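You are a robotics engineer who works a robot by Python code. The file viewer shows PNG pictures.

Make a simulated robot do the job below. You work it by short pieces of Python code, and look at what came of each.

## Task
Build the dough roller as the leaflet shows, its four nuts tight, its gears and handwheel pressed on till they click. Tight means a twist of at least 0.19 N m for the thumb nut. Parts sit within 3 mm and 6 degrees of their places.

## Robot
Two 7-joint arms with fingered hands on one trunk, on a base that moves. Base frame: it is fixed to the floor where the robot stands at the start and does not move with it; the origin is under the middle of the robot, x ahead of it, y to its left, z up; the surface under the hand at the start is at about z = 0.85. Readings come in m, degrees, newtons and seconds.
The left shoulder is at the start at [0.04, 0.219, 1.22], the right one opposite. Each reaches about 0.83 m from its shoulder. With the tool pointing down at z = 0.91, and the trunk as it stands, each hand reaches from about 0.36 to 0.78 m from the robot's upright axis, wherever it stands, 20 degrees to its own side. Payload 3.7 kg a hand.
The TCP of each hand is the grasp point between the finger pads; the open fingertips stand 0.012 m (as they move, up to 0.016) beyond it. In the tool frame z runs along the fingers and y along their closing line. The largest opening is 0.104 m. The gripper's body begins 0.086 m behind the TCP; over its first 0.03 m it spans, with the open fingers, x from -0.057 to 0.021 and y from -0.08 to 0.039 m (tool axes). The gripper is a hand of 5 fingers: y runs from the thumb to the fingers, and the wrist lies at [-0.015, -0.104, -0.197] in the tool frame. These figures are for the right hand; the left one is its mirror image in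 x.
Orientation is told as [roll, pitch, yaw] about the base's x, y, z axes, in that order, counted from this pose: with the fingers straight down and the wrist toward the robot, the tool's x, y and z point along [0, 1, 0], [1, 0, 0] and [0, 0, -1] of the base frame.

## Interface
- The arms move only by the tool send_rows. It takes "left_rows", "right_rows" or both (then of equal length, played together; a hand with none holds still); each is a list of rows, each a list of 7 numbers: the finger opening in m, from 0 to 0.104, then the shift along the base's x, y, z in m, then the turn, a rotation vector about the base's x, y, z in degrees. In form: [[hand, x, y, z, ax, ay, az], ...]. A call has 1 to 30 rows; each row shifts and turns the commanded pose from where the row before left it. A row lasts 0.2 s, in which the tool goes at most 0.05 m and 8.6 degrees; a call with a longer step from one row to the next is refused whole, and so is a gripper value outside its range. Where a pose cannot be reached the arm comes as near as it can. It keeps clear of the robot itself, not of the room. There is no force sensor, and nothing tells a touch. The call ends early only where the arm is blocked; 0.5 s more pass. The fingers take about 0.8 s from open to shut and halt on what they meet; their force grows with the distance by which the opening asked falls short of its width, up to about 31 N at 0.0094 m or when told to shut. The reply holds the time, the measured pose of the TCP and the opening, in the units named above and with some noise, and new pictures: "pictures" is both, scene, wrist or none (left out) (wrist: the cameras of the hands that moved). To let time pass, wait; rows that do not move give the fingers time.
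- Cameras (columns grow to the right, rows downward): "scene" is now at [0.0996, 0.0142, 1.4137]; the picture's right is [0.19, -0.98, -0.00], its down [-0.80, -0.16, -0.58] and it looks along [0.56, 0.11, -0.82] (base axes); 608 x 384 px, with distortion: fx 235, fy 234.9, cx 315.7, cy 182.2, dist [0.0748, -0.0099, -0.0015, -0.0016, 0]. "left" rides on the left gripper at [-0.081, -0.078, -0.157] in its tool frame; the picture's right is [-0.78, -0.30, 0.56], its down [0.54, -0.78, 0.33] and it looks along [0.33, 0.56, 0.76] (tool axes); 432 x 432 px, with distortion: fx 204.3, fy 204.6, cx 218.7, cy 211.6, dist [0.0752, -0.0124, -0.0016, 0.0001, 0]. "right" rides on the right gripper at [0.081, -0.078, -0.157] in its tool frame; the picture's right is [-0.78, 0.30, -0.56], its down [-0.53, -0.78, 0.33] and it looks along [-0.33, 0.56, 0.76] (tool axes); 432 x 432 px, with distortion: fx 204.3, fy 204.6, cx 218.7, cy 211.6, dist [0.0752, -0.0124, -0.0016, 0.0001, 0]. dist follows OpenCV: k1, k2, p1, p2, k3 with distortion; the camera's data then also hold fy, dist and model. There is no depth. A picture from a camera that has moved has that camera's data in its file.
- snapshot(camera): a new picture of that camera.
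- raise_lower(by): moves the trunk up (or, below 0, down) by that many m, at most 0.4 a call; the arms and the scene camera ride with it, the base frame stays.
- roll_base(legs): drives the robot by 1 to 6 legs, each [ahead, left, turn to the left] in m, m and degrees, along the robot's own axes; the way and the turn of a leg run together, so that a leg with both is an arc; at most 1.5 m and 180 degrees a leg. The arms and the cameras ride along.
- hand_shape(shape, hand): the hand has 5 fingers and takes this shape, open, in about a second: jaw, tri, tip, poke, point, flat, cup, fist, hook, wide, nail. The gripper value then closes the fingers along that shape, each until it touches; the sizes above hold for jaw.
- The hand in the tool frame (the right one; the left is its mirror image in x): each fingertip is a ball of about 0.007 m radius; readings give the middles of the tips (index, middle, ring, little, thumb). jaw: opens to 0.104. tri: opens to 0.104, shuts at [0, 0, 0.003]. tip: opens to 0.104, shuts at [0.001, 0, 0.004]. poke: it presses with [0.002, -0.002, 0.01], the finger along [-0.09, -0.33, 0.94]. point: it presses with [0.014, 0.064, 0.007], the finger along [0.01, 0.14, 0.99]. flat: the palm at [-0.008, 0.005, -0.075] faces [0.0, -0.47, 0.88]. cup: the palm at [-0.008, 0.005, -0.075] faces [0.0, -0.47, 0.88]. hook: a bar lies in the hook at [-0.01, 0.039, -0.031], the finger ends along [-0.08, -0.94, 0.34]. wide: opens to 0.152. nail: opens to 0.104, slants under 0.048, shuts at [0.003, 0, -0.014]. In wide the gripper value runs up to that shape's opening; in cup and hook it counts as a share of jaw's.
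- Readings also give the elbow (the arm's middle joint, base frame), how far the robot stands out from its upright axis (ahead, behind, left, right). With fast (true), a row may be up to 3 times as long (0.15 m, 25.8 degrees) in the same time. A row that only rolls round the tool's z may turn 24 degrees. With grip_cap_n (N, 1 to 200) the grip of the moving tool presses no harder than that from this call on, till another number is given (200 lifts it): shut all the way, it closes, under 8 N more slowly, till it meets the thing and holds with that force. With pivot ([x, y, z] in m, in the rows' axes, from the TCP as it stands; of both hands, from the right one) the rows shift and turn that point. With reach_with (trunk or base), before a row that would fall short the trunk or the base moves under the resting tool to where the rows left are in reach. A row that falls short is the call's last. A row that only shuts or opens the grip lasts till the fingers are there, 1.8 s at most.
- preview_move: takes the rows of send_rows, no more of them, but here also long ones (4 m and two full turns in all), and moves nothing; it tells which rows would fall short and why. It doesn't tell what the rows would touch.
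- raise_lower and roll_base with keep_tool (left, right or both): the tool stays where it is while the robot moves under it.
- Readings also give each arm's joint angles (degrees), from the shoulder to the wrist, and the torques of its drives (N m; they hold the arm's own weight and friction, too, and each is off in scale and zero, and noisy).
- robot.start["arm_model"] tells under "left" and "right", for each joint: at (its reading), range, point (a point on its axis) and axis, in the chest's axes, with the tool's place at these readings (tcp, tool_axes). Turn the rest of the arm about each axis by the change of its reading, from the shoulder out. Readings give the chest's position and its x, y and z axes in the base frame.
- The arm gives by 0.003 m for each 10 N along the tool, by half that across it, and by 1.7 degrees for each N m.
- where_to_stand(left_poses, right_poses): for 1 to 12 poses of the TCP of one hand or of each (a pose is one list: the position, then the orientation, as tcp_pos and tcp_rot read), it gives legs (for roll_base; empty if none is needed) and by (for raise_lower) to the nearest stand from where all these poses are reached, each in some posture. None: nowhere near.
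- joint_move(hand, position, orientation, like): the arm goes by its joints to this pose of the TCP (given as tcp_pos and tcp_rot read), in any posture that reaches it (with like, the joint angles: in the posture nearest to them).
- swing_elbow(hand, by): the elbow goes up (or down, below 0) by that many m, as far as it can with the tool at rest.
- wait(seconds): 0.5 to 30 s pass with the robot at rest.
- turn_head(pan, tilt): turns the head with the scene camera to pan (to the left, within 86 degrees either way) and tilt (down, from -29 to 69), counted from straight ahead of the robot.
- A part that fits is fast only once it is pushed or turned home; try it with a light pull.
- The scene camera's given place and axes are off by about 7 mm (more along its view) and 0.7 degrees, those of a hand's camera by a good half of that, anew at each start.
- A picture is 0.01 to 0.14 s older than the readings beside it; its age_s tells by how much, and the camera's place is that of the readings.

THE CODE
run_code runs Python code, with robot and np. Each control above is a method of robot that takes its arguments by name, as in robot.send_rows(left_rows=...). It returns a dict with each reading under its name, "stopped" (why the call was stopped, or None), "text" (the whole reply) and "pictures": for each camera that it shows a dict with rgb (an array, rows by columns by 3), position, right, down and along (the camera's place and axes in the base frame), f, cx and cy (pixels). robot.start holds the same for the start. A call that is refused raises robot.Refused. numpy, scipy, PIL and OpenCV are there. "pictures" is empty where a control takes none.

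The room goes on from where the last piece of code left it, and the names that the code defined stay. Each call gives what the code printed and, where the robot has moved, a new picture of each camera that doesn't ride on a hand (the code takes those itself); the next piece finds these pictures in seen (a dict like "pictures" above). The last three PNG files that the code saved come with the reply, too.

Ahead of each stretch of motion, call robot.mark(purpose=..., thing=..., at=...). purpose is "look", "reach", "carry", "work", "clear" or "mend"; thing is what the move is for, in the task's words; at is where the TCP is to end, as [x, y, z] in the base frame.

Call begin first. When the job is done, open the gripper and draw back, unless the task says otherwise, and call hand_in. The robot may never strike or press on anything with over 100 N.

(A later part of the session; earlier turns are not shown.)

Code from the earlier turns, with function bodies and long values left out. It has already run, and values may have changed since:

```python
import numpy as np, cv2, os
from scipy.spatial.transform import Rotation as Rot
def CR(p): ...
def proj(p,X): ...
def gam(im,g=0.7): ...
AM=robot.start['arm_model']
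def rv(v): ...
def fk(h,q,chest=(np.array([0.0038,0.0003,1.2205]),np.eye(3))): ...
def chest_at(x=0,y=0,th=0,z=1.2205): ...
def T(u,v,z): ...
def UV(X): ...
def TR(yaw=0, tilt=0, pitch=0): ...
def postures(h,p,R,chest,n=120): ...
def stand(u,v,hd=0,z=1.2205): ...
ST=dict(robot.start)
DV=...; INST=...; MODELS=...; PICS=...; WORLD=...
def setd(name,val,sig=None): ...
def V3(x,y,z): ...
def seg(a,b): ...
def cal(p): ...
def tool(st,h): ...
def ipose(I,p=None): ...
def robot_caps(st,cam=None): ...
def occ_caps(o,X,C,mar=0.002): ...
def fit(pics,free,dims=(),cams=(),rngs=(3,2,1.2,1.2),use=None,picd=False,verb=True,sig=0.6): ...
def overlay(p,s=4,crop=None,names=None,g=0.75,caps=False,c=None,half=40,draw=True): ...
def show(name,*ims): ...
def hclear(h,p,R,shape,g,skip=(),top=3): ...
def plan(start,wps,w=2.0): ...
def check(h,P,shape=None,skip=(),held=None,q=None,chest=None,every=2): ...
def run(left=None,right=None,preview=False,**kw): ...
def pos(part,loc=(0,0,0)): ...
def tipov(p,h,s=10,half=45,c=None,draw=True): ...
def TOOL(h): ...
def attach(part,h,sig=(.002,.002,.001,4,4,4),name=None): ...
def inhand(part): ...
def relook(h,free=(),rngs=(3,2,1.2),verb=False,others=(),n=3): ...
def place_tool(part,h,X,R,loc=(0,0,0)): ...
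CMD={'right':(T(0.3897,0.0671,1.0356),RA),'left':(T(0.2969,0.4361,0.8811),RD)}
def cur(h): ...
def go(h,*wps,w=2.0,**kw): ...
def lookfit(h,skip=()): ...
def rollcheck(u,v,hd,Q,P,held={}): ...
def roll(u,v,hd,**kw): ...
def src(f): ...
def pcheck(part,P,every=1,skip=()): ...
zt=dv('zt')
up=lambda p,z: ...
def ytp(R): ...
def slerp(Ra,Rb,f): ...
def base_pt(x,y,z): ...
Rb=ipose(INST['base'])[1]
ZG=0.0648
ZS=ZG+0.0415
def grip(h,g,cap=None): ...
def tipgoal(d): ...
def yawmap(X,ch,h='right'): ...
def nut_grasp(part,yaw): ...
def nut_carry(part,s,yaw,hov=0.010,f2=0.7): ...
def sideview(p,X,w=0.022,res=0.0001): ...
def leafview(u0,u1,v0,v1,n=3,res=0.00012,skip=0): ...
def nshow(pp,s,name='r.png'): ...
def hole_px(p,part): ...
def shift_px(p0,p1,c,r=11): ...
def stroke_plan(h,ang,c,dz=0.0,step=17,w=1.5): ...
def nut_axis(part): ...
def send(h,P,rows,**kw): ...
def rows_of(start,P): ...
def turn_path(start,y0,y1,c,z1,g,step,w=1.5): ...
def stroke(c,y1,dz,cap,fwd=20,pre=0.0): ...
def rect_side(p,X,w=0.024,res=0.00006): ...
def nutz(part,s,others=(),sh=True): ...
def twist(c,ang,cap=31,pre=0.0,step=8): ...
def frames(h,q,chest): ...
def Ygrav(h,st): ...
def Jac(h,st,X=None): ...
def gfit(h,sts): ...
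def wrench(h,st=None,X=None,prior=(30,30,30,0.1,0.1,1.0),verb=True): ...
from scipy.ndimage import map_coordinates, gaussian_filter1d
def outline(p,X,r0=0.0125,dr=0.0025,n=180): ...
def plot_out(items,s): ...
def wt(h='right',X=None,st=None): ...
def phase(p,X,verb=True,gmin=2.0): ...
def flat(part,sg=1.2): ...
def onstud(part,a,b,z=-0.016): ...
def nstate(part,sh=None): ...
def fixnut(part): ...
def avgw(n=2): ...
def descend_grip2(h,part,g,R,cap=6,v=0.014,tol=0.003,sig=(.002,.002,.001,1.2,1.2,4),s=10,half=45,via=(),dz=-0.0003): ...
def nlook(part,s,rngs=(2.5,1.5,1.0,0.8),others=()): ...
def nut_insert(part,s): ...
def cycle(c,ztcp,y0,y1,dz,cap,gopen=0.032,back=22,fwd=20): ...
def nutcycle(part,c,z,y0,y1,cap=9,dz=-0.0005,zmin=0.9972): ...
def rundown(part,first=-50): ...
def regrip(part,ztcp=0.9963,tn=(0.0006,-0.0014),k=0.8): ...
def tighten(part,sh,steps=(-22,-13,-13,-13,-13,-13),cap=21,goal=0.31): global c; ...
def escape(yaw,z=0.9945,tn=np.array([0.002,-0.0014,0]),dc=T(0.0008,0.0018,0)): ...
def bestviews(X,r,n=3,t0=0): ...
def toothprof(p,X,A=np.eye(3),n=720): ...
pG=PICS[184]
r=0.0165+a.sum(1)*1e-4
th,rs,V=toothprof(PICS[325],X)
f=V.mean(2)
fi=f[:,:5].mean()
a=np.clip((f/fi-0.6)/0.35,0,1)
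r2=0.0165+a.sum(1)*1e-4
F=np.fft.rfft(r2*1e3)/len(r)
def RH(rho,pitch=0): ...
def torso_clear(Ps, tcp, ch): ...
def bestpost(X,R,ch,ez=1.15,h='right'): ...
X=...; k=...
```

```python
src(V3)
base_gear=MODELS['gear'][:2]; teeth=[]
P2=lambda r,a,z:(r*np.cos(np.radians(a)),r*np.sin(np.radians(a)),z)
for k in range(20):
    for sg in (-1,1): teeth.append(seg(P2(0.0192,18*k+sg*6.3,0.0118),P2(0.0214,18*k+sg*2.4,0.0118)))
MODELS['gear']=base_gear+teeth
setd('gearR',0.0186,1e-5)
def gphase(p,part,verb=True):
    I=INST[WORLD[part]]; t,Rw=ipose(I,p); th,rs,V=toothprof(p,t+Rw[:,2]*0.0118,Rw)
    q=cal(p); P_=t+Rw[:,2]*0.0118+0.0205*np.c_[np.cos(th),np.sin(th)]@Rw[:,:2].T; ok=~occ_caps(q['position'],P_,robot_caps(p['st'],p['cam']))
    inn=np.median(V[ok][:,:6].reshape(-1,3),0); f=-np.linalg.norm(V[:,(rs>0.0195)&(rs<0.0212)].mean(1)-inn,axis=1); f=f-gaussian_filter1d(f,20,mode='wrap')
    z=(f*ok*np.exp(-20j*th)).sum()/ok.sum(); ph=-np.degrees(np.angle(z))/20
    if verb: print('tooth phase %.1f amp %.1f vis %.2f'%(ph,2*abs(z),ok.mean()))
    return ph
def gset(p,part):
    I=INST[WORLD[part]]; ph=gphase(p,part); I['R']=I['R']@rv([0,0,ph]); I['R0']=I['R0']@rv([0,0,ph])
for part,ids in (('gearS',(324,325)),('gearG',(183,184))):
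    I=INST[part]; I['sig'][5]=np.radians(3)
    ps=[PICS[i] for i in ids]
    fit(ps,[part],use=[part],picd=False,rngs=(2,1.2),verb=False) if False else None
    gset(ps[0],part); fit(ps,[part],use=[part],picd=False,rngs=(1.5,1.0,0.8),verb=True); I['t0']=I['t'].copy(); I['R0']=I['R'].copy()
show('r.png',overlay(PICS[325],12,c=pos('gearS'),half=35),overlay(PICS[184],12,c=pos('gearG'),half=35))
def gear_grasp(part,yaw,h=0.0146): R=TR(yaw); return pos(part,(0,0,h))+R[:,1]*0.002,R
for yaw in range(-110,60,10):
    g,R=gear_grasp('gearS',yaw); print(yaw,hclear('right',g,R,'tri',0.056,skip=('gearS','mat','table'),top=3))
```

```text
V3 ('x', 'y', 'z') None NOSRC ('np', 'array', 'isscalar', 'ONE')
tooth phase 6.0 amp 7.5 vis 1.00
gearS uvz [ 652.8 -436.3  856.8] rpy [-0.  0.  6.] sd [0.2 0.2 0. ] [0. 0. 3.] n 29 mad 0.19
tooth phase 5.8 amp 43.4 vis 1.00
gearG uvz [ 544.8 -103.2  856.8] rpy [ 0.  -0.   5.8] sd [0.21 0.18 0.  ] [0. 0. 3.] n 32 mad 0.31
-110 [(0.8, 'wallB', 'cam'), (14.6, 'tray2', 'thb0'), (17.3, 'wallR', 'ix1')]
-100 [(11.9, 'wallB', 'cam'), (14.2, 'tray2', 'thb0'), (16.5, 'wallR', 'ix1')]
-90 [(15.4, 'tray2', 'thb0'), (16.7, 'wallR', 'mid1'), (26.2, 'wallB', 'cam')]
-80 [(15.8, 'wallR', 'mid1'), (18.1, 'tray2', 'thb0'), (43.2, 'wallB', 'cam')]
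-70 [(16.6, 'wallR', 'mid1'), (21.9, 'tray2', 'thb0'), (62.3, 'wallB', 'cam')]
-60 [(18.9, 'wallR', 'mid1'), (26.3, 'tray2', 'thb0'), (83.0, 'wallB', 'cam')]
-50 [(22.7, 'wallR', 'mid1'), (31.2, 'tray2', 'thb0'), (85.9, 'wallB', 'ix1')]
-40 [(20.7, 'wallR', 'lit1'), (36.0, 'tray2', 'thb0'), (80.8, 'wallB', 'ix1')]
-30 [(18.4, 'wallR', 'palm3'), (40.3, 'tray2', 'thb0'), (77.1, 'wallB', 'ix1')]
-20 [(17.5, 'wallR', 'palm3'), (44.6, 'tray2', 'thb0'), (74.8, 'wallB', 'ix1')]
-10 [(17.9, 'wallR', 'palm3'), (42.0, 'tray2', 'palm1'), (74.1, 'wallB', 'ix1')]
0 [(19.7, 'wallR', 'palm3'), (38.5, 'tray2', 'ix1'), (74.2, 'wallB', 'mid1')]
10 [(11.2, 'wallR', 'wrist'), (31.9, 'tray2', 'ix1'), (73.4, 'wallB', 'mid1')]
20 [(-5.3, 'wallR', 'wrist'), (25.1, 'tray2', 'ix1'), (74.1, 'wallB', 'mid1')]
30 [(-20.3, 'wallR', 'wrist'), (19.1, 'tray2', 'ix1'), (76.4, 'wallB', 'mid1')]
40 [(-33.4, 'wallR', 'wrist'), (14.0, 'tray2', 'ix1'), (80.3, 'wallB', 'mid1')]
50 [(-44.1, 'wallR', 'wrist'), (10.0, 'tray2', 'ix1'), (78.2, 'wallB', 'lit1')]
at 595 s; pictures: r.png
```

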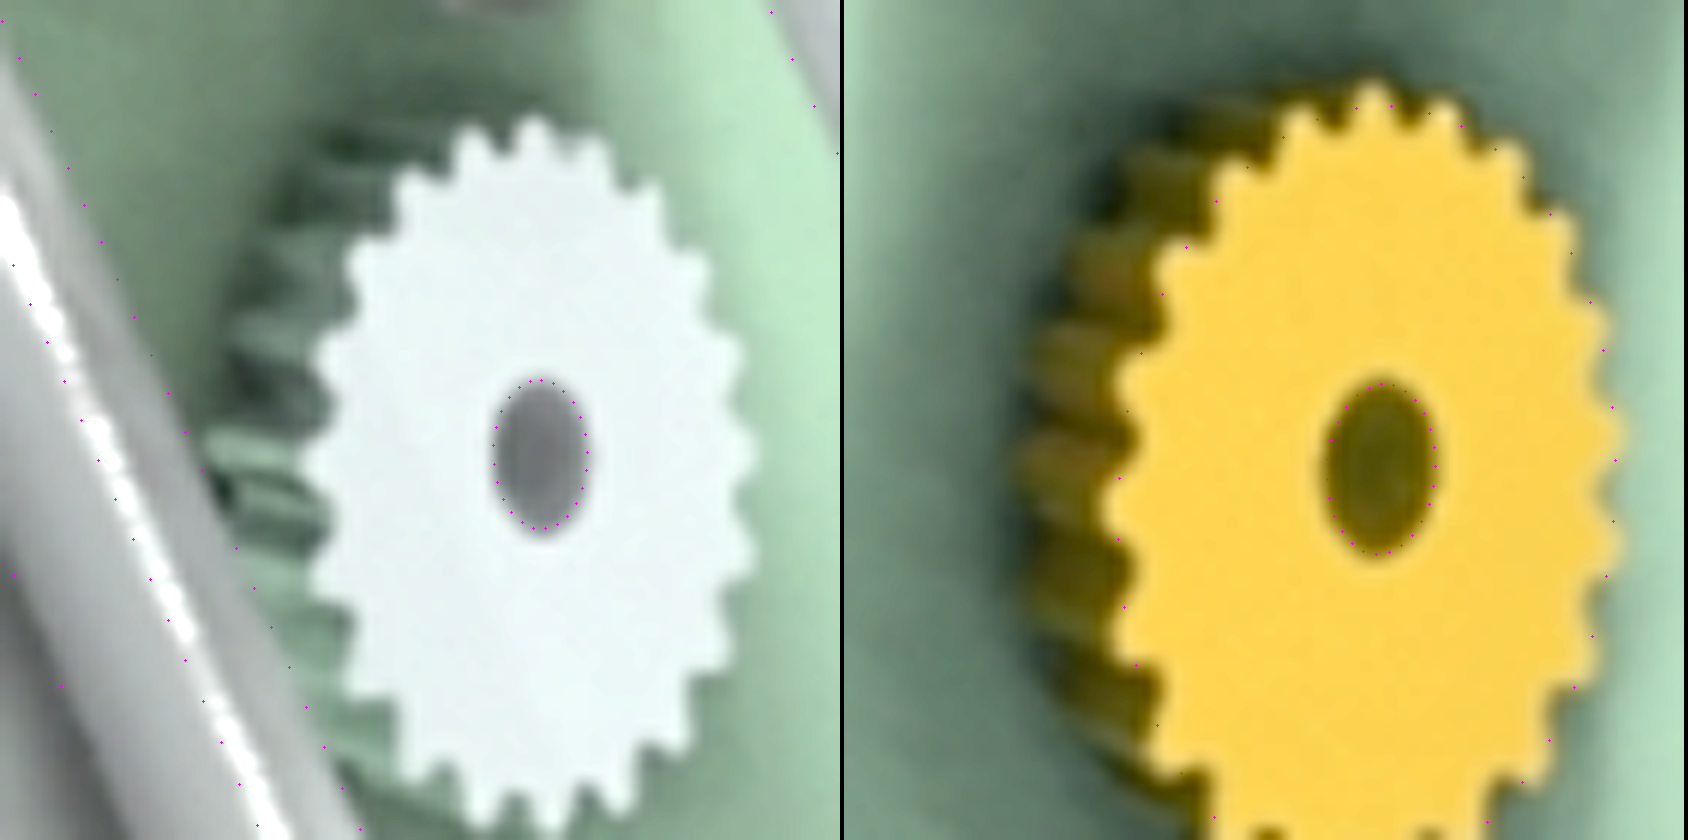

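```python
from scipy.optimize import least_squares
MODELS['gear']=base_gear; setd('gearR',0.0205,1e-5)
def ring_edge(p,O,Rw,ri,ro,nwin,sub=18,cmin=12,skip=None):
    """mean edge radius per angular window between radii ri (inside colour) and ro (outside colour)"""
    q=cal(p); n=nwin*sub; th=(np.arange(n)+0.5)*2*np.pi/n; rs=np.arange(ri-0.0007,ro+0.0007,0.0001); im=p['rgb'].astype(float)
    D_=np.c_[np.cos(th),np.sin(th)]@Rw[:,:2].T; G=O+D_[:,None,:]*rs[None,:,None]; uv=proj(q,G.reshape(-1,3)); H,W=im.shape[:2]
    V=np.stack([map_coordinates(im[...,k],[uv[:,1],uv[:,0]],order=1,mode='nearest') for k in range(3)],-1).reshape(n,len(rs),3)
    caps=robot_caps(p['st'],p['cam']); ok=~(occ_caps(q['position'],G[:,0],caps)|occ_caps(q['position'],G[:,-1],caps))&((uv>0)&(uv<[W-1,H-1])).all(1).reshape(n,-1).all(1)
    ci=V[:,:10].mean(1); co=V[:,-10:].mean(1); d=ci-co; dn=np.linalg.norm(d,axis=1)+1e-9
    a=np.clip(np.einsum('nrk,nk->nr',V[:,7:-7]-co[:,None],d)/dn[:,None]**2,0,1); r=rs[7]+a.sum(1)*1e-4
    med=np.median(ci[ok],0) if ok.any() else 0; ok&=(dn>cmin)&(np.linalg.norm(ci-med,axis=1)<0.45*dn+8)
    okw=ok.reshape(nwin,sub).mean(1)>0.9; rw=r.reshape(nwin,sub).mean(1); tw=th.reshape(nwin,sub).mean(1)
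    X=O+(np.c_[np.cos(tw),np.sin(tw)]@Rw[:,:2].T)*rw[:,None]; return X[okw],rw[okw]
GR=dict(out=0.02005,hole=0.00444)
def gearfit(p,part,sig=(3e-3,3e-3,1.5e-3,2,2),verb=True,it=4,holew=1.0):
    I=INST[WORLD[part]]; C=np.array(cal(p)['position']); t00,R00=ipose(I,p); B=R00@I['R'].T; O0=t00+R00[:,2]*0.0118; x=np.zeros(5)
    pose=lambda x:(O0+R00@x[:3],R00@rv([x[3],x[4],0]))
    for k in range(it):
        O,Rw=pose(x); Xo,ro=ring_edge(p,O,Rw,0.0172,0.0232,20); Xh,rh=ring_edge(p,O,Rw,0.0024,0.0066,10,sub=6)
        def res(x,full=False):
            O,Rw=pose(x); o=[]
            for X,r0,sd in ((Xo,GR['out'],2.5e-4),(Xh,GR['hole'],2.5e-4/holew)):
                d=X-C; Y=C+d*((O-C)@Rw[:,2]/(d@Rw[:,2]))[:,None]; o.append((np.linalg.norm(Y-O,axis=1)-r0)/sd)
            return o if full else np.r_[o[0],o[1],x/np.array(sig)]
        x=least_squares(res,x,loss='soft_l1',x_scale=np.array(sig)).x
    O,Rw=pose(x); t=O-Rw[:,2]*0.0118; I['t']=I['t']+B.T@(t-t00); I['R']=B.T@Rw; o=res(x,True)
    if verb: print(part,'d',(x[:3]*1e3).round(2),x[3:].round(1),'n',len(Xo),len(Xh),'res out %.2f+-%.2f hole %.2f+-%.2f'%(o[0].mean()*.25,o[0].std()*.25,o[1].mean()*.25/holew if len(Xh) else 0,o[1].std()*.25/holew if len(Xh) else 0))
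    return Xo,Xh
def gov(p,part,s=12,half=40,g=0.7,pts=()):
    I=INST[WORLD[part]]; t,Rw=ipose(I,p); O=t+Rw[:,2]*0.0118; q=cal(p); c0=proj(q,O[None])[0]; H,W=p['rgb'].shape[:2]
    x0=int(np.clip(c0[0]-half,0,W-2*half)); y0=int(np.clip(c0[1]-half,0,H-2*half)); im=overlay(p,s,crop=(x0,y0,x0+2*half,y0+2*half),g=g).copy(); th=np.linspace(0,2*np.pi,160,endpoint=False)
    for X,col in [(O+(np.c_[np.cos(th),np.sin(th)]*(0.0201+0.0016*np.cos(20*th))[:,None])@Rw[:,:2].T,(255,0,0))]+[(x,(0,0,255)) for x in pts if len(x)]:
        for uv in proj(q,X): cv2.circle(im,(int((uv[0]-x0+.5)*s),int((uv[1]-y0+.5)*s)),1 if col[0] else 3,col,-1)
    return im
import copy
ims=[]
for part,i in (('gearS',325),('gearS',324),('gearG',184),('gearG',183)):
    keep=copy.deepcopy(INST[part]); pts=gearfit(PICS[i],part); 
    if i in (325,184): ims.append(gov(PICS[i],part,11,40,pts=pts))
    INST[part].update(keep)
show('r.png',*ims)
```

```text
gearS d [0.85 0.9  1.35] [0.5 0.6] n 20 10 res out 0.02+-0.15 hole 0.05+-0.08
gearS d [1.62 1.12 1.89] [0.7 0.5] n 20 10 res out 0.03+-0.18 hole 0.07+-0.11
gearG d [-0.77  0.05  0.57] [ 0.1 -0.3] n 20 10 res out -0.01+-0.06 hole 0.15+-0.12
gearG d [-0.82 -0.03  0.91] [-0.1 -0.3] n 20 10 res out -0.00+-0.06 hole 0.14+-0.12
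at 595 s; pictures: r.png
```

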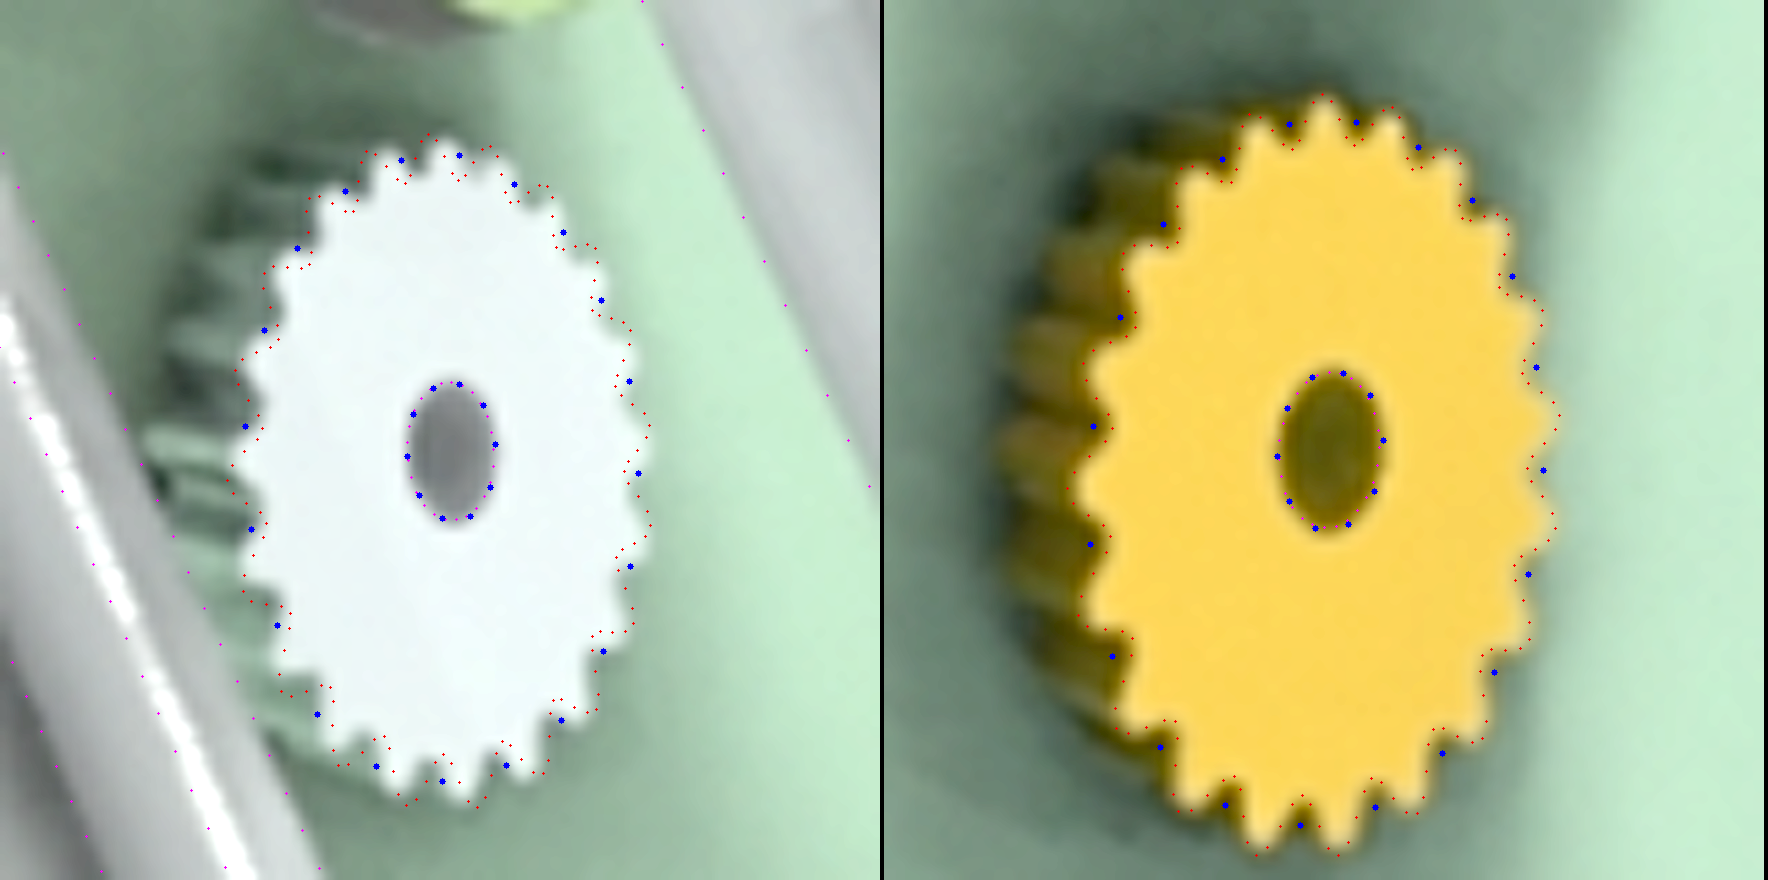

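```python
GR=dict(out=0.02018,hole=0.00455); gset(PICS[325],'gearS')
g,R=gear_grasp('gearS',-35); p0,R0=CMD['right']
robot.mark(purpose='reach',thing='silver gear',at=[float(x) for x in g])
P=plan(cur('right'),[dict(p=p0+[0,0,0.024],v=0.02),dict(p=up(p0+(g-p0)*0.04,1.048),v=0.035),dict(p=up(p0+(g-p0)*0.5,1.04),R=TR(-30),v=0.048,a=8,g=0.056),dict(p=up(g,0.975)+T(-0.01,0.03,0),R=R,v=0.045,a=8),dict(p=g+T(-0.002,0.003,0.035),R=R,v=0.025)],w=2.2)
check('right',P,skip=('gearS','mat')); run(right=P,preview=True)
```

```text
tooth phase -3.6 amp 44.2 vis 1.00
0 [577. 109. 997.] g34 E [ 433. -183. 1293.] q [ 108.   36. -118.  105.   61.  -70.   98.] arm [236. 269. 270. 293. 159.] [(4.5, 'nutD', 'thb2'), (12.3, 'cap1', 'thb2')] 
2 [ 579.   93. 1032.] g34 E [ 424. -202. 1309.] q [ 113.   39. -117.  107.   65.  -72.   94.] arm [267. 250. 268. 310. 191.] [(28.5, 'nutD', 'ix2'), (30.3, 'base', 'ix2')] 
4 [ 590.   18. 1046.] g40 E [ 402. -258. 1308.] q [ 117.   49. -119.  111.   65.  -75.   94.] arm [325. 194. 258. 310. 208.] [(46.1, 'nutB', 'thb2'), (47.8, 'base', 'thb2')] 
6 [ 603.  -74. 1043.] g48 E [ 372. -314. 1292.] q [ 120.   61. -123.  112.   63.  -79.   94.] arm [384. 138. 244. 310. 221.] [(110.6, 'nutB', 'thb2'), (111.3, 'tray1', 'ix2')] 
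8 [ 616. -164. 1037.] g55 E [ 337. -357. 1269.] q [ 122.   72. -125.  109.   60.  -81.   90.] arm [437.  95. 226. 310. 249.] [(92.0, 'tray1', 'ix2'), (104.1, 'tray2', 'mid2')] 
10 [ 626. -249. 1017.] g56 E [ 300. -388. 1241.] q [ 123.   82. -127.  104.   57.  -76.   80.] arm [437.  64. 214. 308. 288.] [(74.7, 'tray2', 'ix2'), (105.8, 'tray1', 'ix2')] 
12 [ 636. -333.  995.] g56 E [ 273. -405. 1220.] q [ 123.   89. -128.   95.   56.  -69.   69.] arm [437.  47. 203. 291. 341.] [(51.3, 'tray2', 'mid2'), (97.1, 'wallB', 'ix1')] 
14 [ 645. -403.  968.] g56 E [ 266. -408. 1213.] q [ 121.   90. -130.   83.   59.  -59.   61.] arm [437.  44. 193. 264. 390.] [(40.6, 'tray2', 'ix2'), (53.8, 'wallR', 'palm3')] 
16 [ 650. -427.  926.] g56 E [ 279. -402. 1217.] q [ 115.   87. -136.   76.   62.  -48.   62.] arm [437.  50. 187. 221. 399.] [(30.1, 'wallR', 'palm3'), (47.6, 'tray2', 'thb2')] 
18 [ 652. -434.  906.] g56 E [ 289. -396. 1219.] q [ 112.   85. -138.   72.   64.  -42.   63.] arm [437.  56. 185. 202. 401.] [(22.4, 'wallR', 'palm3'), (38.6, 'table', 'mid2')] 
19 rows: every row is in reach
at 595 s; pictures: scene
```

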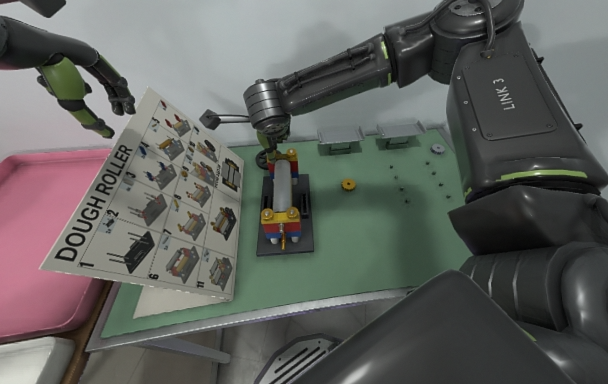

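```python
g,R=gear_grasp('gearS',-45)
P=plan(cur('right'),[dict(p=p0+[0,0,0.024],v=0.02),dict(p=up(p0+(g-p0)*0.04,1.048),v=0.035),dict(p=up(p0+(g-p0)*0.5,1.04),R=TR(-42),v=0.048,a=8,g=0.056),dict(p=up(g,0.975)+T(-0.01,0.03,0),R=R,v=0.045,a=8),dict(p=g+T(-0.002,0.003,0.035),R=R,v=0.025)],w=2.2)
run(right=P,grip_cap_n=10)
p=relook('right',[],rngs=(4,3,2,1.2)); pts=gearfit(p,'gearS',sig=(4e-3,4e-3,1e-5,0.01,0.01)); gset(p,'gearS')
g,R=gear_grasp('gearS',-45); a,B=TOOL('right'); print('goal in tool',(B.T@(g-a)*1e3).round(1),UV(pos('gearS'))*1e3,(UV(CR(p).T@p['d'][:3])*1e3).round(1))
show('r.png',overlay(p,2.2),gov(p,'gearS',10,45,pts=pts))
```

```text
right uvz [ 652.8 -433.8  907.9] rpy [ -0.3   0.2 -45.1] gap 0.0544 E [ 294. -393. 1216.] q [101.1, 83.8, -124.3, 73.4, 59.4, -51.7, 74.6] t 600.4
   off [0.6 0.9 1.5] [-0.1  0.3 -0.1]
gearS d [ 1.   -0.04  0.  ] [-0.  0.] n 17 10 res out 0.04+-0.10 hole 0.04+-0.08
tooth phase -0.1 amp 27.7 vis 1.00
goal in tool [-1.   4.7 37.2] [ 653.805  -436.3279  856.7665] [0.3 0.2 1.1]
at 600 s; pictures: scene, r.png
```

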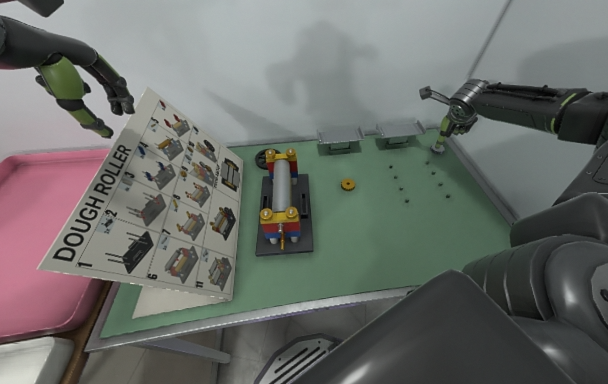

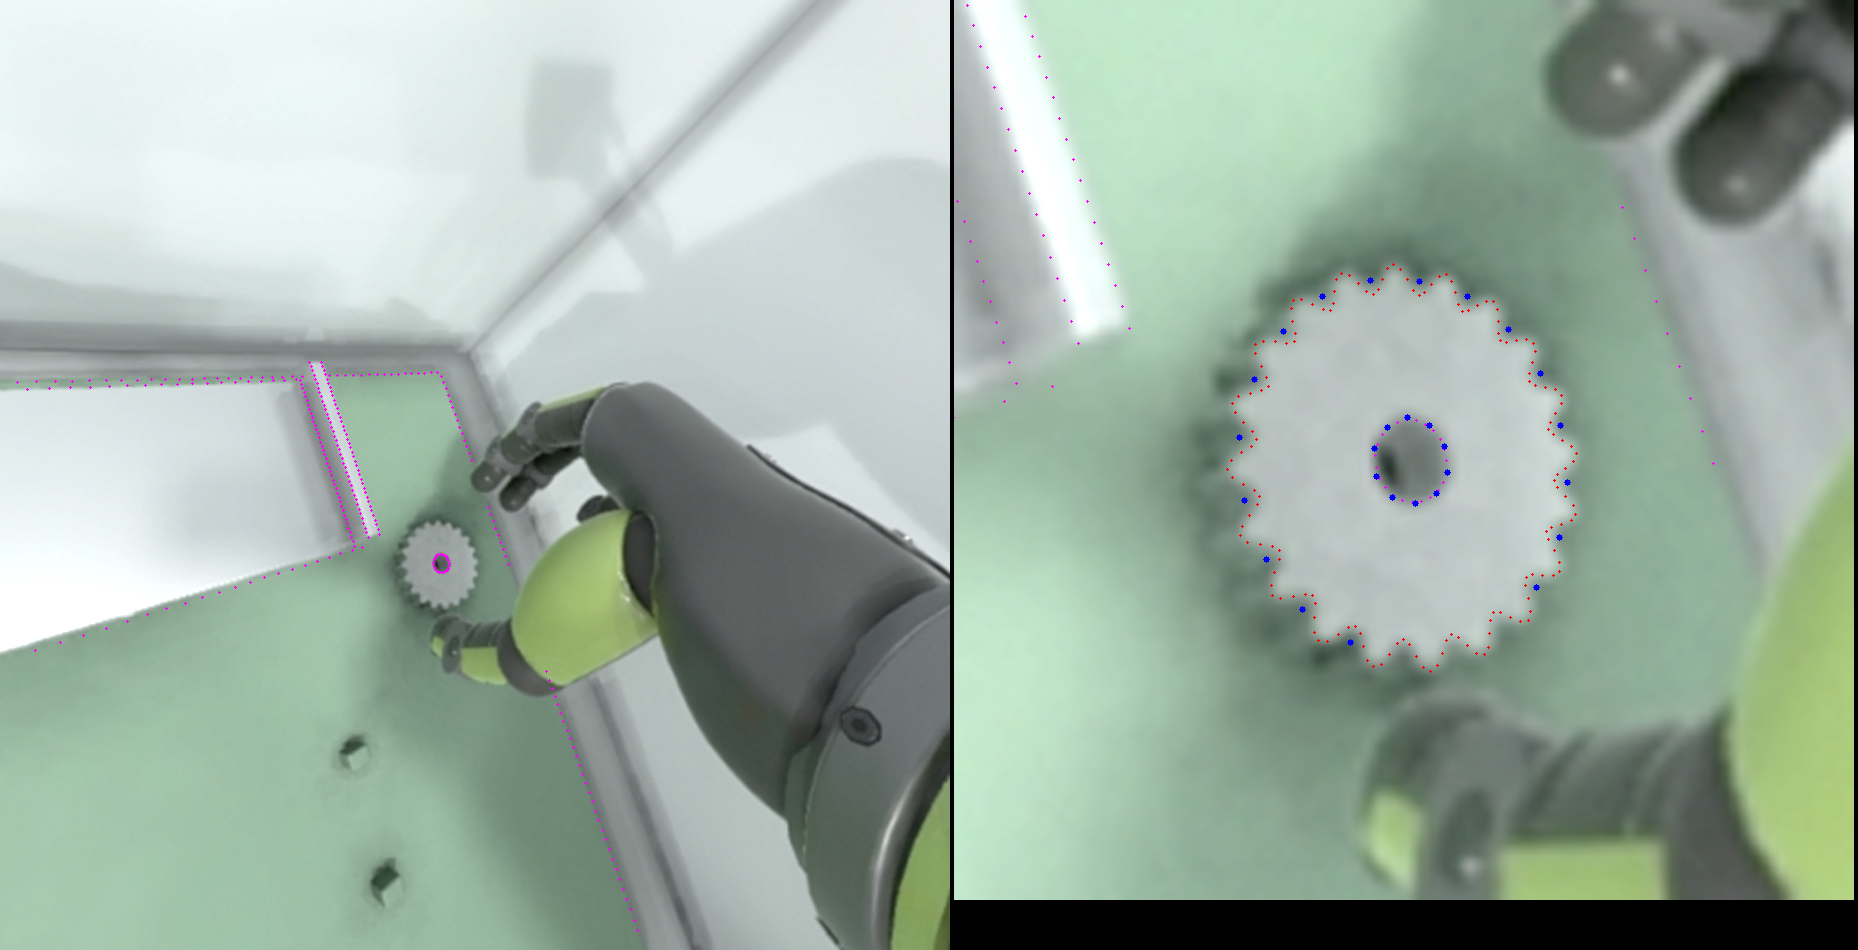

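```python
def gear_down(part,yaw,h=0.0140,dz=-0.0008):
    g,R=gear_grasp(part,yaw,h); a,B=TOOL('right'); vis=tool(ST,'right')[0]-a
    go('right',dict(p=g+[0,0,0.018],R=R,v=0.014),dict(p=g+0.5*vis+[0,0,dz],R=R,v=0.01))
    p=relook('right',[],rngs=(3,2,1.2)); keep=copy.deepcopy(INST[part]); gearfit(p,part); a,B=TOOL('right'); print('gear in tool',(B.T@(pos(part)-a)*1e3).round(1),'tcp above mat %.1f'%((a[2]-zt)*1e3)); INST[part].update(keep); wt(); print(ST['right_fingertips'])
    show('r.png',tipov(p,'right',9,55)); return p
p=gear_down('gearS',-45)
```

```text
right uvz [ 655.4 -439.4  874.1] rpy [ -0.3   0.2 -45.1] gap 0.0544 E [ 308. -384. 1206.] q [94.2, 80.7, -124.6, 69.1, 60.7, -45.6, 77.5] t 602.0
   off [ 0.2 -1.6  4.5] [-0.1  0.3 -0.1]
gearS d [ 0.06 -0.85 -1.13] [-0.6 -0.2] n 10 10 res out 0.01+-0.18 hole -0.28+-0.31
gear in tool [ 0.2 -1.4 17.4] tcp above mat 16.3
   F tool [-0.1 -0.8 -1.5] Mz 0.008
[[0.0085, 0.035, 0.0041], [-0.0093, 0.035, 0.0037], [-0.0249, -0.0067, -0.056], [-0.0355, -0.0081, -0.0619], [-0.0006, -0.0351, 0.0025]]
at 602 s; pictures: scene, r.png
```

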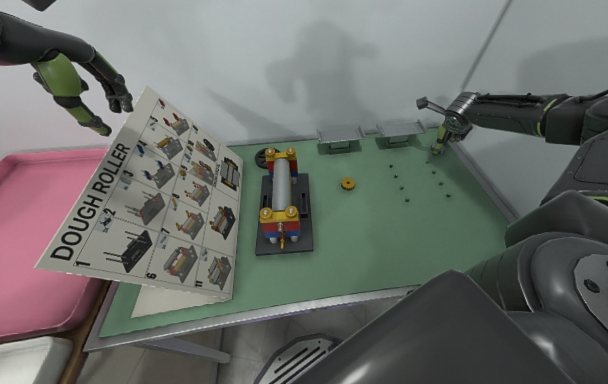

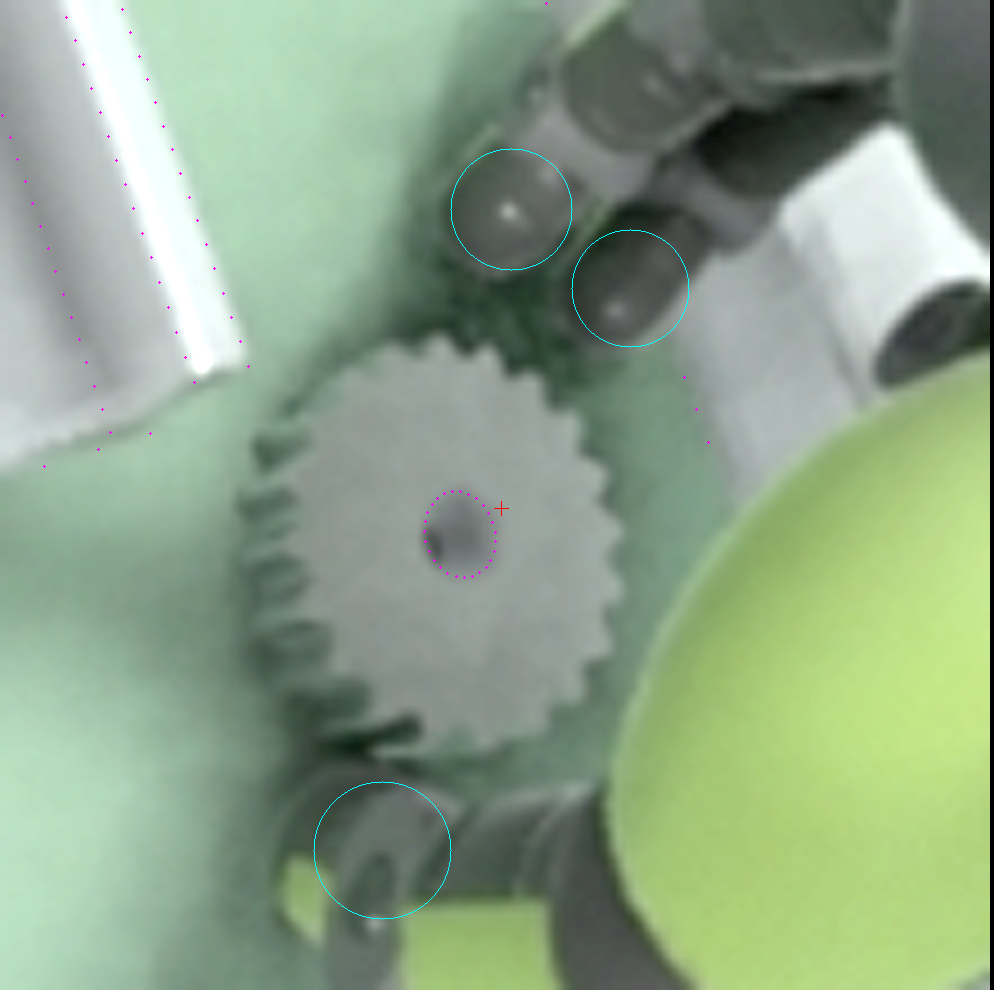

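```python
p0,R0=CMD['right']; go('right',dict(p=p0+[0,0,-0.0025],v=0.002),w=1.0)
p=relook('right',[],rngs=(3,2,1.2)); a,B=TOOL('right'); print('tcp above mat %.1f'%((a[2]-zt)*1e3),'reading %.1f'%((ST['right_tcp_pos'][2]-zt)*1e3)); wt()
if a[2]-zt<0.0152:
    grip('right',0.0,10); wt(); q=lookfit('right',['gearS']); n=attach('gearS','right'); q['inst'].append(n); inhand('gearS')
    tp=np.array(ST['right_fingertips']); I=INST[n]; I['t'][1]=0.5*(tp[4,1]+0.5*(tp[0,1]+tp[1,1]))+0.0012
    pts=gearfit(q,'gearS',sig=(4e-3,4e-3,0.7e-3,1,1)); gphase(q,'gearS'); inhand('gearS'); show('r.png',gov(q,'gearS',9,55,pts=pts))
```

```text
right uvz [ 654.4 -438.3  871.5] rpy [ -0.3   0.1 -45.1] gap 0.0546 E [ 308. -386. 1205.] q [93.8, 80.5, -124.7, 68.9, 60.7, -45.2, 77.9] t 602.9
   off [-0.8 -0.5  4.4] [-0.2  0.3 -0.1]
tcp above mat 14.3 reading 14.7
   F tool [-0.1 -1.  -0.3] Mz -0.016
right uvz [ 655.7 -438.4  870.2] rpy [ -0.2   0.1 -45.1] gap 0.0333 E [ 311. -383. 1206.] q [93.8, 80.6, -124.6, 68.9, 60.6, -45.1, 77.9] t 604.7
   tips [[0.0094, 0.0219, 0.004], [-0.0086, 0.023, 0.0041], [-0.0239, -0.0067, -0.059], [-0.0349, -0.008, -0.0645], [0.0, -0.0253, 0.0024]]
   F tool [-0.2 -0.6  1.3] Mz -0.015
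gearS in tool [ 1.34 -1.64 14.34] z axis [-0.006 -0.001 -1.   ] x axis [ 0.738  0.674 -0.005]
gearS d [-0.27 -0.37 -0.4 ] [1.7 0.9] n 5 10 res out 0.01+-0.37 hole -0.54+-0.43
tooth phase 0.6 amp 7.3 vis 0.44
gearS in tool [ 0.98 -0.52 14.74] z axis [-0.013  0.031 -0.999] x axis [0.738 0.674 0.011]
at 605 s; pictures: scene, r.png
```

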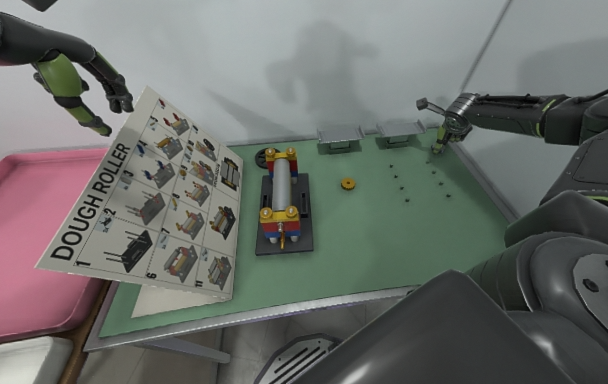

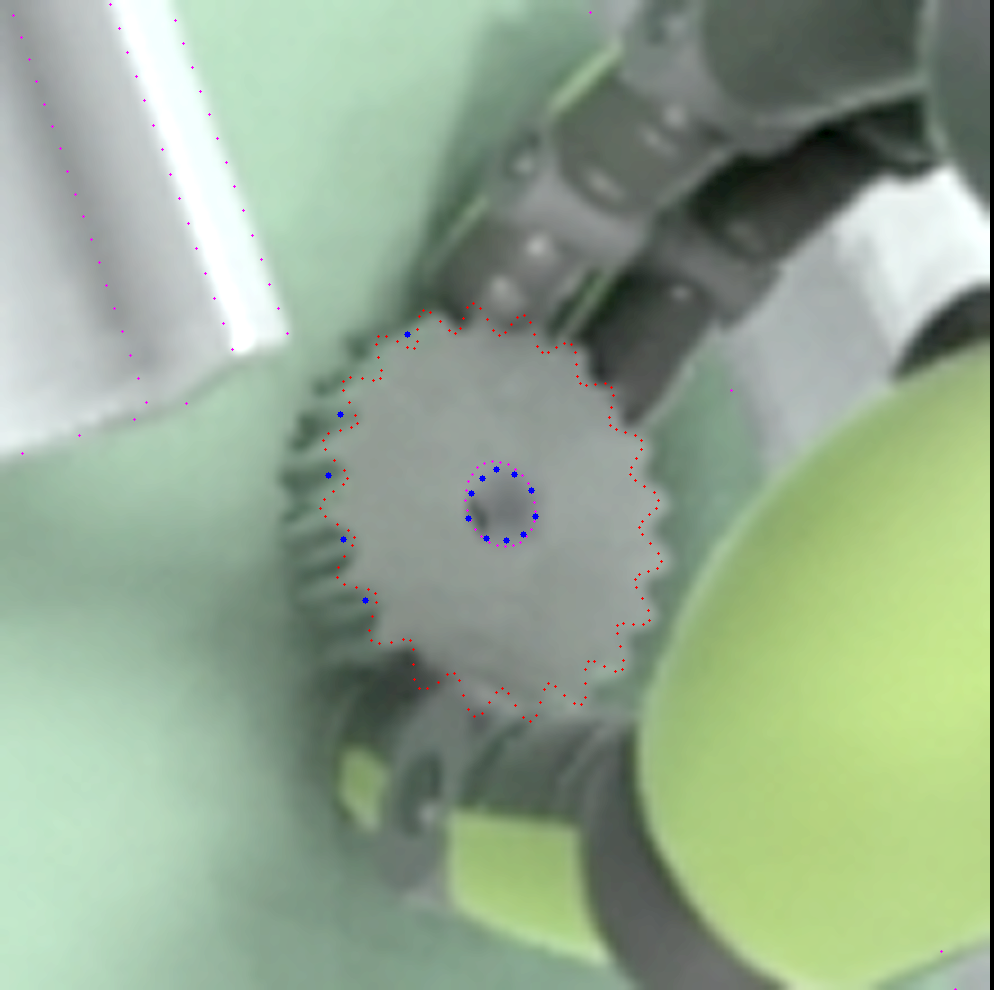

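```python
_re=ring_edge
def ring_edge(p,O,Rw,ri,ro,nwin,sub=18,cmin=9,hand=None):
    q=cal(p); n=nwin*sub; th=(np.arange(n)+0.5)*2*np.pi/n; rs=np.arange(ri-0.0007,ro+0.0007,0.0001); im=p['rgb'].astype(float)
    D_=np.c_[np.cos(th),np.sin(th)]@Rw[:,:2].T; G=O+D_[:,None,:]*rs[None,:,None]; uv=proj(q,G.reshape(-1,3)); H,W=im.shape[:2]
    V=np.stack([map_coordinates(im[...,k],[uv[:,1],uv[:,0]],order=1,mode='nearest') for k in range(3)],-1).reshape(n,len(rs),3)
    if HANDVIS[0] is not None:
        Dt=D_@HANDVIS[0]; an=np.degrees(np.arctan2(Dt[:,1],Dt[:,0])); ok=(ro<0.01)|((an>-62)&(an<58))|(an>128)|(an<-140)
    else:
        caps=robot_caps(p['st'],p['cam']); ok=~(occ_caps(q['position'],G[:,0],caps)|occ_caps(q['position'],G[:,-1],caps))
    ok=ok&((uv>0)&(uv<[W-1,H-1])).all(1).reshape(n,-1).all(1)
    ci=V[:,:10].mean(1); co=V[:,-10:].mean(1); d=ci-co; dn=np.linalg.norm(d,axis=1)+1e-9
    a=np.clip(np.einsum('nrk,nk->nr',V[:,7:-7]-co[:,None],d)/dn[:,None]**2,0,1); r=rs[7]+a.sum(1)*1e-4
    med=np.median(ci[ok],0) if ok.any() else 0; ok&=(dn>cmin)
    if ro>0.01: ok&=(np.linalg.norm(ci-med,axis=1)<0.6*dn+12)
    okw=ok.reshape(nwin,sub).mean(1)>0.9; rw=r.reshape(nwin,sub).mean(1); tw=th.reshape(nwin,sub).mean(1)
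    X=O+(np.c_[np.cos(tw),np.sin(tw)]@Rw[:,:2].T)*rw[:,None]; return X[okw],rw[okw]
HANDVIS=[None]
def gheld(p,part,**k):
    I=INST[WORLD[part]]; t,Rw=ipose(I,p); HANDVIS[0]=Rw@I['R'].T
    try: pts=gearfit(p,part,**k)
    finally: HANDVIS[0]=None
    inhand(part); return pts
I=INST[WORLD['gearS']]; I['R']=I['R0'].copy(); I['t']=np.array([0.001,-0.0008,0.0143])
p0,R0=CMD['right']; X=base_pt(-0.15,0,ZS)
robot.mark(purpose='carry',thing='silver gear',at=[float(x) for x in base_pt(-0.119,0,ZS)])
go('right',dict(p=p0+[0,0,0.016],v=0.008),dict(p=p0+T(-0.03,0.012,0.075),v=0.025),w=1.8)
q=relook('right'); pts=gheld(q,'gearS',sig=(3e-3,3e-3,1e-3,1.5,1.5)); print(ST['right_fingertips']); show('r.png',gov(q,'gearS',9,55,pts=pts))
ch=rollcheck(-0.148,0.10,21.5,dict(left=ST['left_joint angles'],right=ST['right_joint angles']),dict(left=cur('left'),right=(CMD['right'][0],CMD['right'][1],0.04)))
```

```text
right uvz [ 624.5 -425.6  948.7] rpy [ -0.3   0.2 -45.1] gap 0.0323 E [ 257. -413. 1208.] q [103.1, 92.0, -115.0, 84.7, 54.7, -62.6, 72.1] t 606.5
   off [-0.7  0.2  6.6] [-0.1  0.3 -0.1]
gearS d [-0.27 -1.05 -0.09] [-0.1  1.3] n 4 10 res out 0.22+-0.38 hole -0.24+-0.16
gearS in tool [-0.11 -0.38 14.39] z axis [ 0.012  0.014 -1.   ] x axis [0.738 0.674 0.018]
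[[0.0094, 0.0219, 0.004], [-0.0093, 0.0223, 0.004], [-0.0244, -0.0048, -0.0646], [-0.0372, -0.0063, -0.071], [0.0, -0.0253, 0.0024]]
l [ 468.  314. 1193.] [204. 737. 378. 306.] [(77.8, 'leaflet', 'mid2')] r [ 621. -427.  948.] [437.  37. 206. 243.] [(34.1, 'wallR', 'lit1')]
l [ 436.  320. 1193.] [209. 743. 411. 303.] [(74.7, 'leaflet', 'mid2')] r [ 587. -421.  948.] [444.  43. 240. 243.] [(39.8, 'wallR', 'lit1')]
l [ 403.  326. 1193.] [216. 749. 444. 300.] [(71.9, 'leaflet', 'mid2')] r [ 554. -415.  948.] [452.  49. 273. 243.] [(45.5, 'wallR', 'lit1')]
l [ 370.  332. 1193.] [223. 756. 476. 296.] [(69.4, 'leaflet', 'mid2')] r [ 520. -410.  948.] [463.  55. 306. 243.] [(51.3, 'wallR', 'lit1')]
l [ 338.  338. 1193.] [231. 762. 509. 293.] [(67.1, 'leaflet', 'mid2')] r [ 487. -404.  948.] [475.  62. 340. 243.] [(57.1, 'wallR', 'lit1')]
l [ 305.  344. 1193.] [239. 769. 542. 290.] [(65.3, 'leaflet', 'mid2')] r [ 453. -398.  948.] [489.  68. 373. 243.] [(62.9, 'wallR', 'lit1')]
at 606 s; pictures: scene, r.png
```

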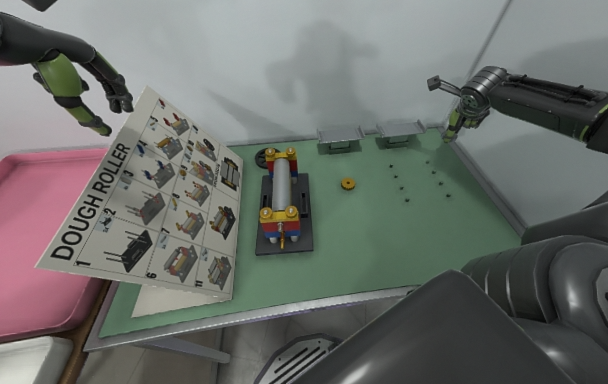

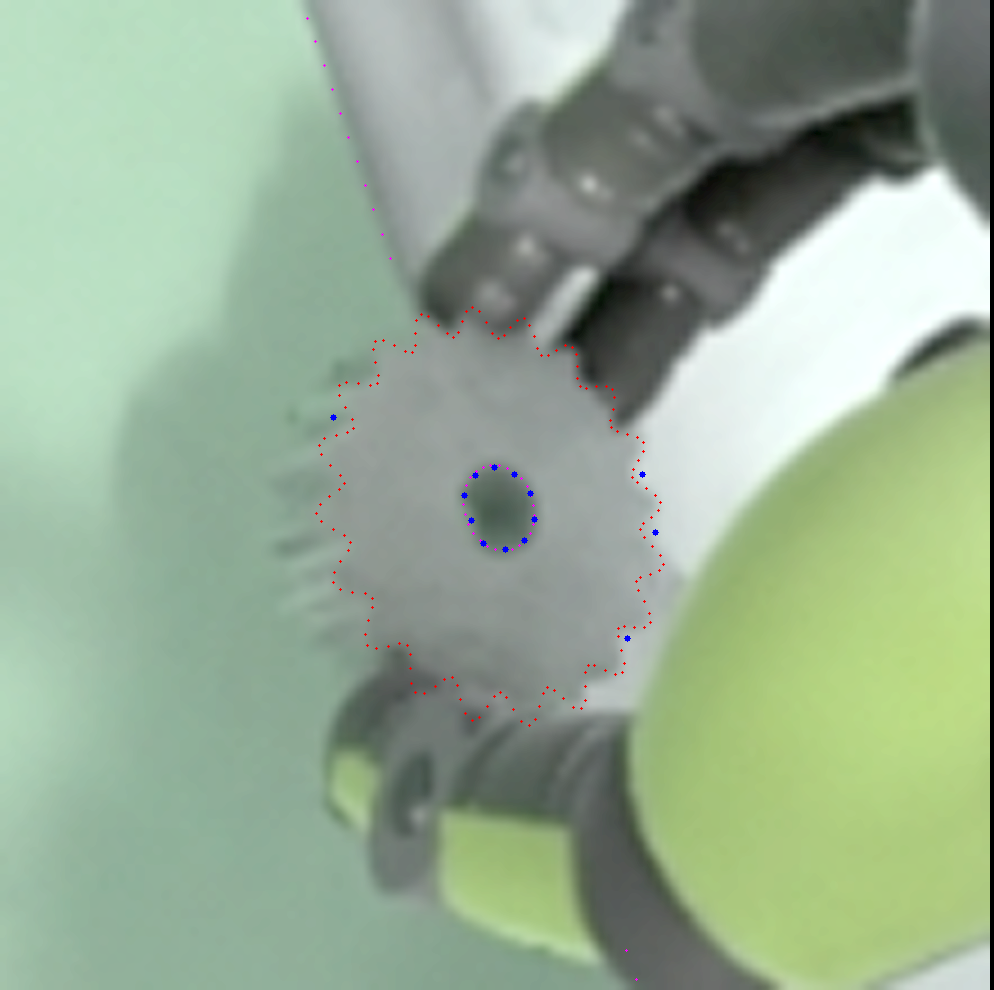

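```python
roll(-0.148,0.10,21.5)
p0,R0=CMD['right']; RS=RH(-60); X=place_tool('gearS','right',base_pt(-0.135,0,ZS),RS,(0,0,0)); print(UV(X)*1e3)
print(np.degrees(np.linalg.norm(Rot.from_matrix(RS@R0.T).as_rotvec())))
sl=lambda f:slerp(R0,RS,f)
P=plan(cur('right'),[dict(p=T(0.385,-0.25,1.0),R=sl(0.35),v=0.045,a=8.2),dict(p=T(0.325,-0.04,0.995),R=sl(0.75),v=0.045,a=8.2),dict(p=X-Rb[:,0]*0.018+[0,0,0.004],R=sl(0.98),v=0.035,a=8.2),dict(p=X,R=RS,v=0.015)],w=2.2)
check('right',P,skip=('mat','gearS'),every=2); pcheck('gearS',P); run(right=P,preview=True)
```

```text
left uvz [ 307.   343.1 1192.4] rpy [-0.1  0.  -3.5] gap 0.0406 E [ -26.  552. 1346.] q [119.0, 32.4, -96.2, 96.1, 91.3, -68.2, 42.4] t 608.5
right uvz [ 453.8 -399.5  946.9] rpy [  0.1   0.  -45.6] gap 0.0323 E [  86. -386. 1205.] q [103.1, 92.1, -115.0, 84.7, 54.6, -62.4, 72.2] t 608.5
robot [-151.   97.    0.] 21.4 []
[333.4241  99.7993 962.7806]
167.26835953462617
0 [ 452. -395.  949.] g0 E [  85. -386. 1206.] q [ 103.   92. -115.   86.   53.  -63.   73.] arm [492.  66. 377. 242. 369.] [(66.4, 'wallR', 'lit1'), (81.0, 'table', 'mid2')] 
2 [ 436. -361.  960.] g0 E [  71. -392. 1203.] q [ 103.   95. -115.  100.   41.  -68.   74.] arm [492.  60. 408. 241. 325.] [(93.1, 'table', 'ix2'), (110.7, 'wallR', 'lit1')] 
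4 [ 417. -320.  975.] g0 E [  64. -394. 1201.] q [ 101.   96. -115.  114.   28.  -74.   72.] arm [480.  58. 447. 236. 283.] [(107.0, 'table', 'thb2'), (161.3, 'wallR', 'lit1')] 
6 [ 399. -279.  990.] g0 E [  66. -393. 1202.] q [  99.   95. -116.  125.   17.  -79.   69.] arm [439.  59. 488. 228. 257.] [(121.0, 'table', 'ix2'), (177.9, 'nutA', 'cam')] 
8 [ 381. -236.  999.] g0 E [  81. -388. 1204.] q [  96.   92. -119.  134.    6.  -85.   64.] arm [403.  64. 527. 216. 242.] [(129.7, 'table', 'ix2'), (172.6, 'cap2', 'cam')] 
10 [ 367. -186.  998.] g0 E [ 117. -370. 1203.] q [  92.   85. -123.  139.   -5.  -92.   59.] arm [368.  82. 561. 198. 231.] [(128.1, 'table', 'ix2'), (175.6, 'nutA', 'palm1')] 
12 [ 352. -136.  997.] g0 E [ 158. -342. 1198.] q [  88.   76. -127.  142.  -14.  -98.   52.] arm [342. 110. 568. 186. 232.] [(111.0, 'table', 'cam'), (132.6, 'nutA', 'ix1')] 
14 [338. -85. 996.] g0 E [ 196. -306. 1189.] q [  86.   66. -131.  144.  -21. -103.   42.] arm [326. 146. 530. 182. 239.] [(99.5, 'cap2', 'ix1'), (101.7, 'nutA', 'ix1')] 
16 [326. -33. 993.] g0 E [ 227. -264. 1181.] q [  84.   56. -134.  144.  -24. -105.   32.] arm [311. 188. 499. 180. 243.] [(70.3, 'cap2', 'ix1'), (71.2, 'red1', 'ix1')] 
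18 [321.  24. 982.] g0 E [ 252. -214. 1178.] q [  85.   46. -135.  140.  -23. -103.   22.] arm [288. 238. 474. 171. 233.] [(50.6, 'cap2', 'mid2'), (52.5, 'red1', 'mid2')] 
20 [318.  81. 971.] g0 E [ 268. -168. 1183.] q [  87.   37. -136.  137.  -19.  -97.   14.] arm [263. 284. 458. 163. 213.] [(35.3, 'gold', 'ix2'), (35.3, 'silver', 'mid2')] 
22 [330. 100. 963.] g0 E [ 270. -162. 1197.] q [  90.   36. -138.  133.  -17.  -90.   10.] arm [248. 290. 456. 151. 202.] [(20.3, 'gold', 'ix2'), (24.4, 'silver', 'mid2')] 
23 [333. 100. 963.] g0 E [ 270. -164. 1200.] q [  90.   36. -139.  133.  -17.  -88.   10.] arm [247. 288. 456. 149. 199.] [(18.6, 'gold', 'ix2'), (21.4, 'silver', 'mid2')] 
part: [(0, 76.9, 'table'), (1, 80.5, 'table'), (2, 85.8, 'table'), (3, 91.4, 'table'), (4, 97.2, 'table'), (5, 103.2, 'table'), (6, 109.5, 'table'), (7, 115.1, 'table'), (8, 117.7, 'table'), (9, 117.3, 'table'), (10, 116.6, 'table'), (11, 116.1, 'table'), (12, 115.7, 'table'), (13, 115.5, 'table'), (14, 115.4, 'table'), (15, 108.0, 'cap2'), (16, 85.1, 'cap2'), (17, 60.8, 'cap2'), (18, 42.2, 'cap2'), (19, 36.6, 'silver'), (20, 29.4, 'gold'), (21, 19.8, 'gold'), (22, 16.0, 'gold'), (23, 15.3, 'gold')]
24 rows: right hand would fall short: row 15, 16 (row 15: joint 4 at its end (1 is at the shoulder); short by 0.009 m and 3.0 degrees; another posture of the arm reaches the last pose; with reach_with the robot looks for a place from which the rows are in reach)
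at 609 s; pictures: scene
```

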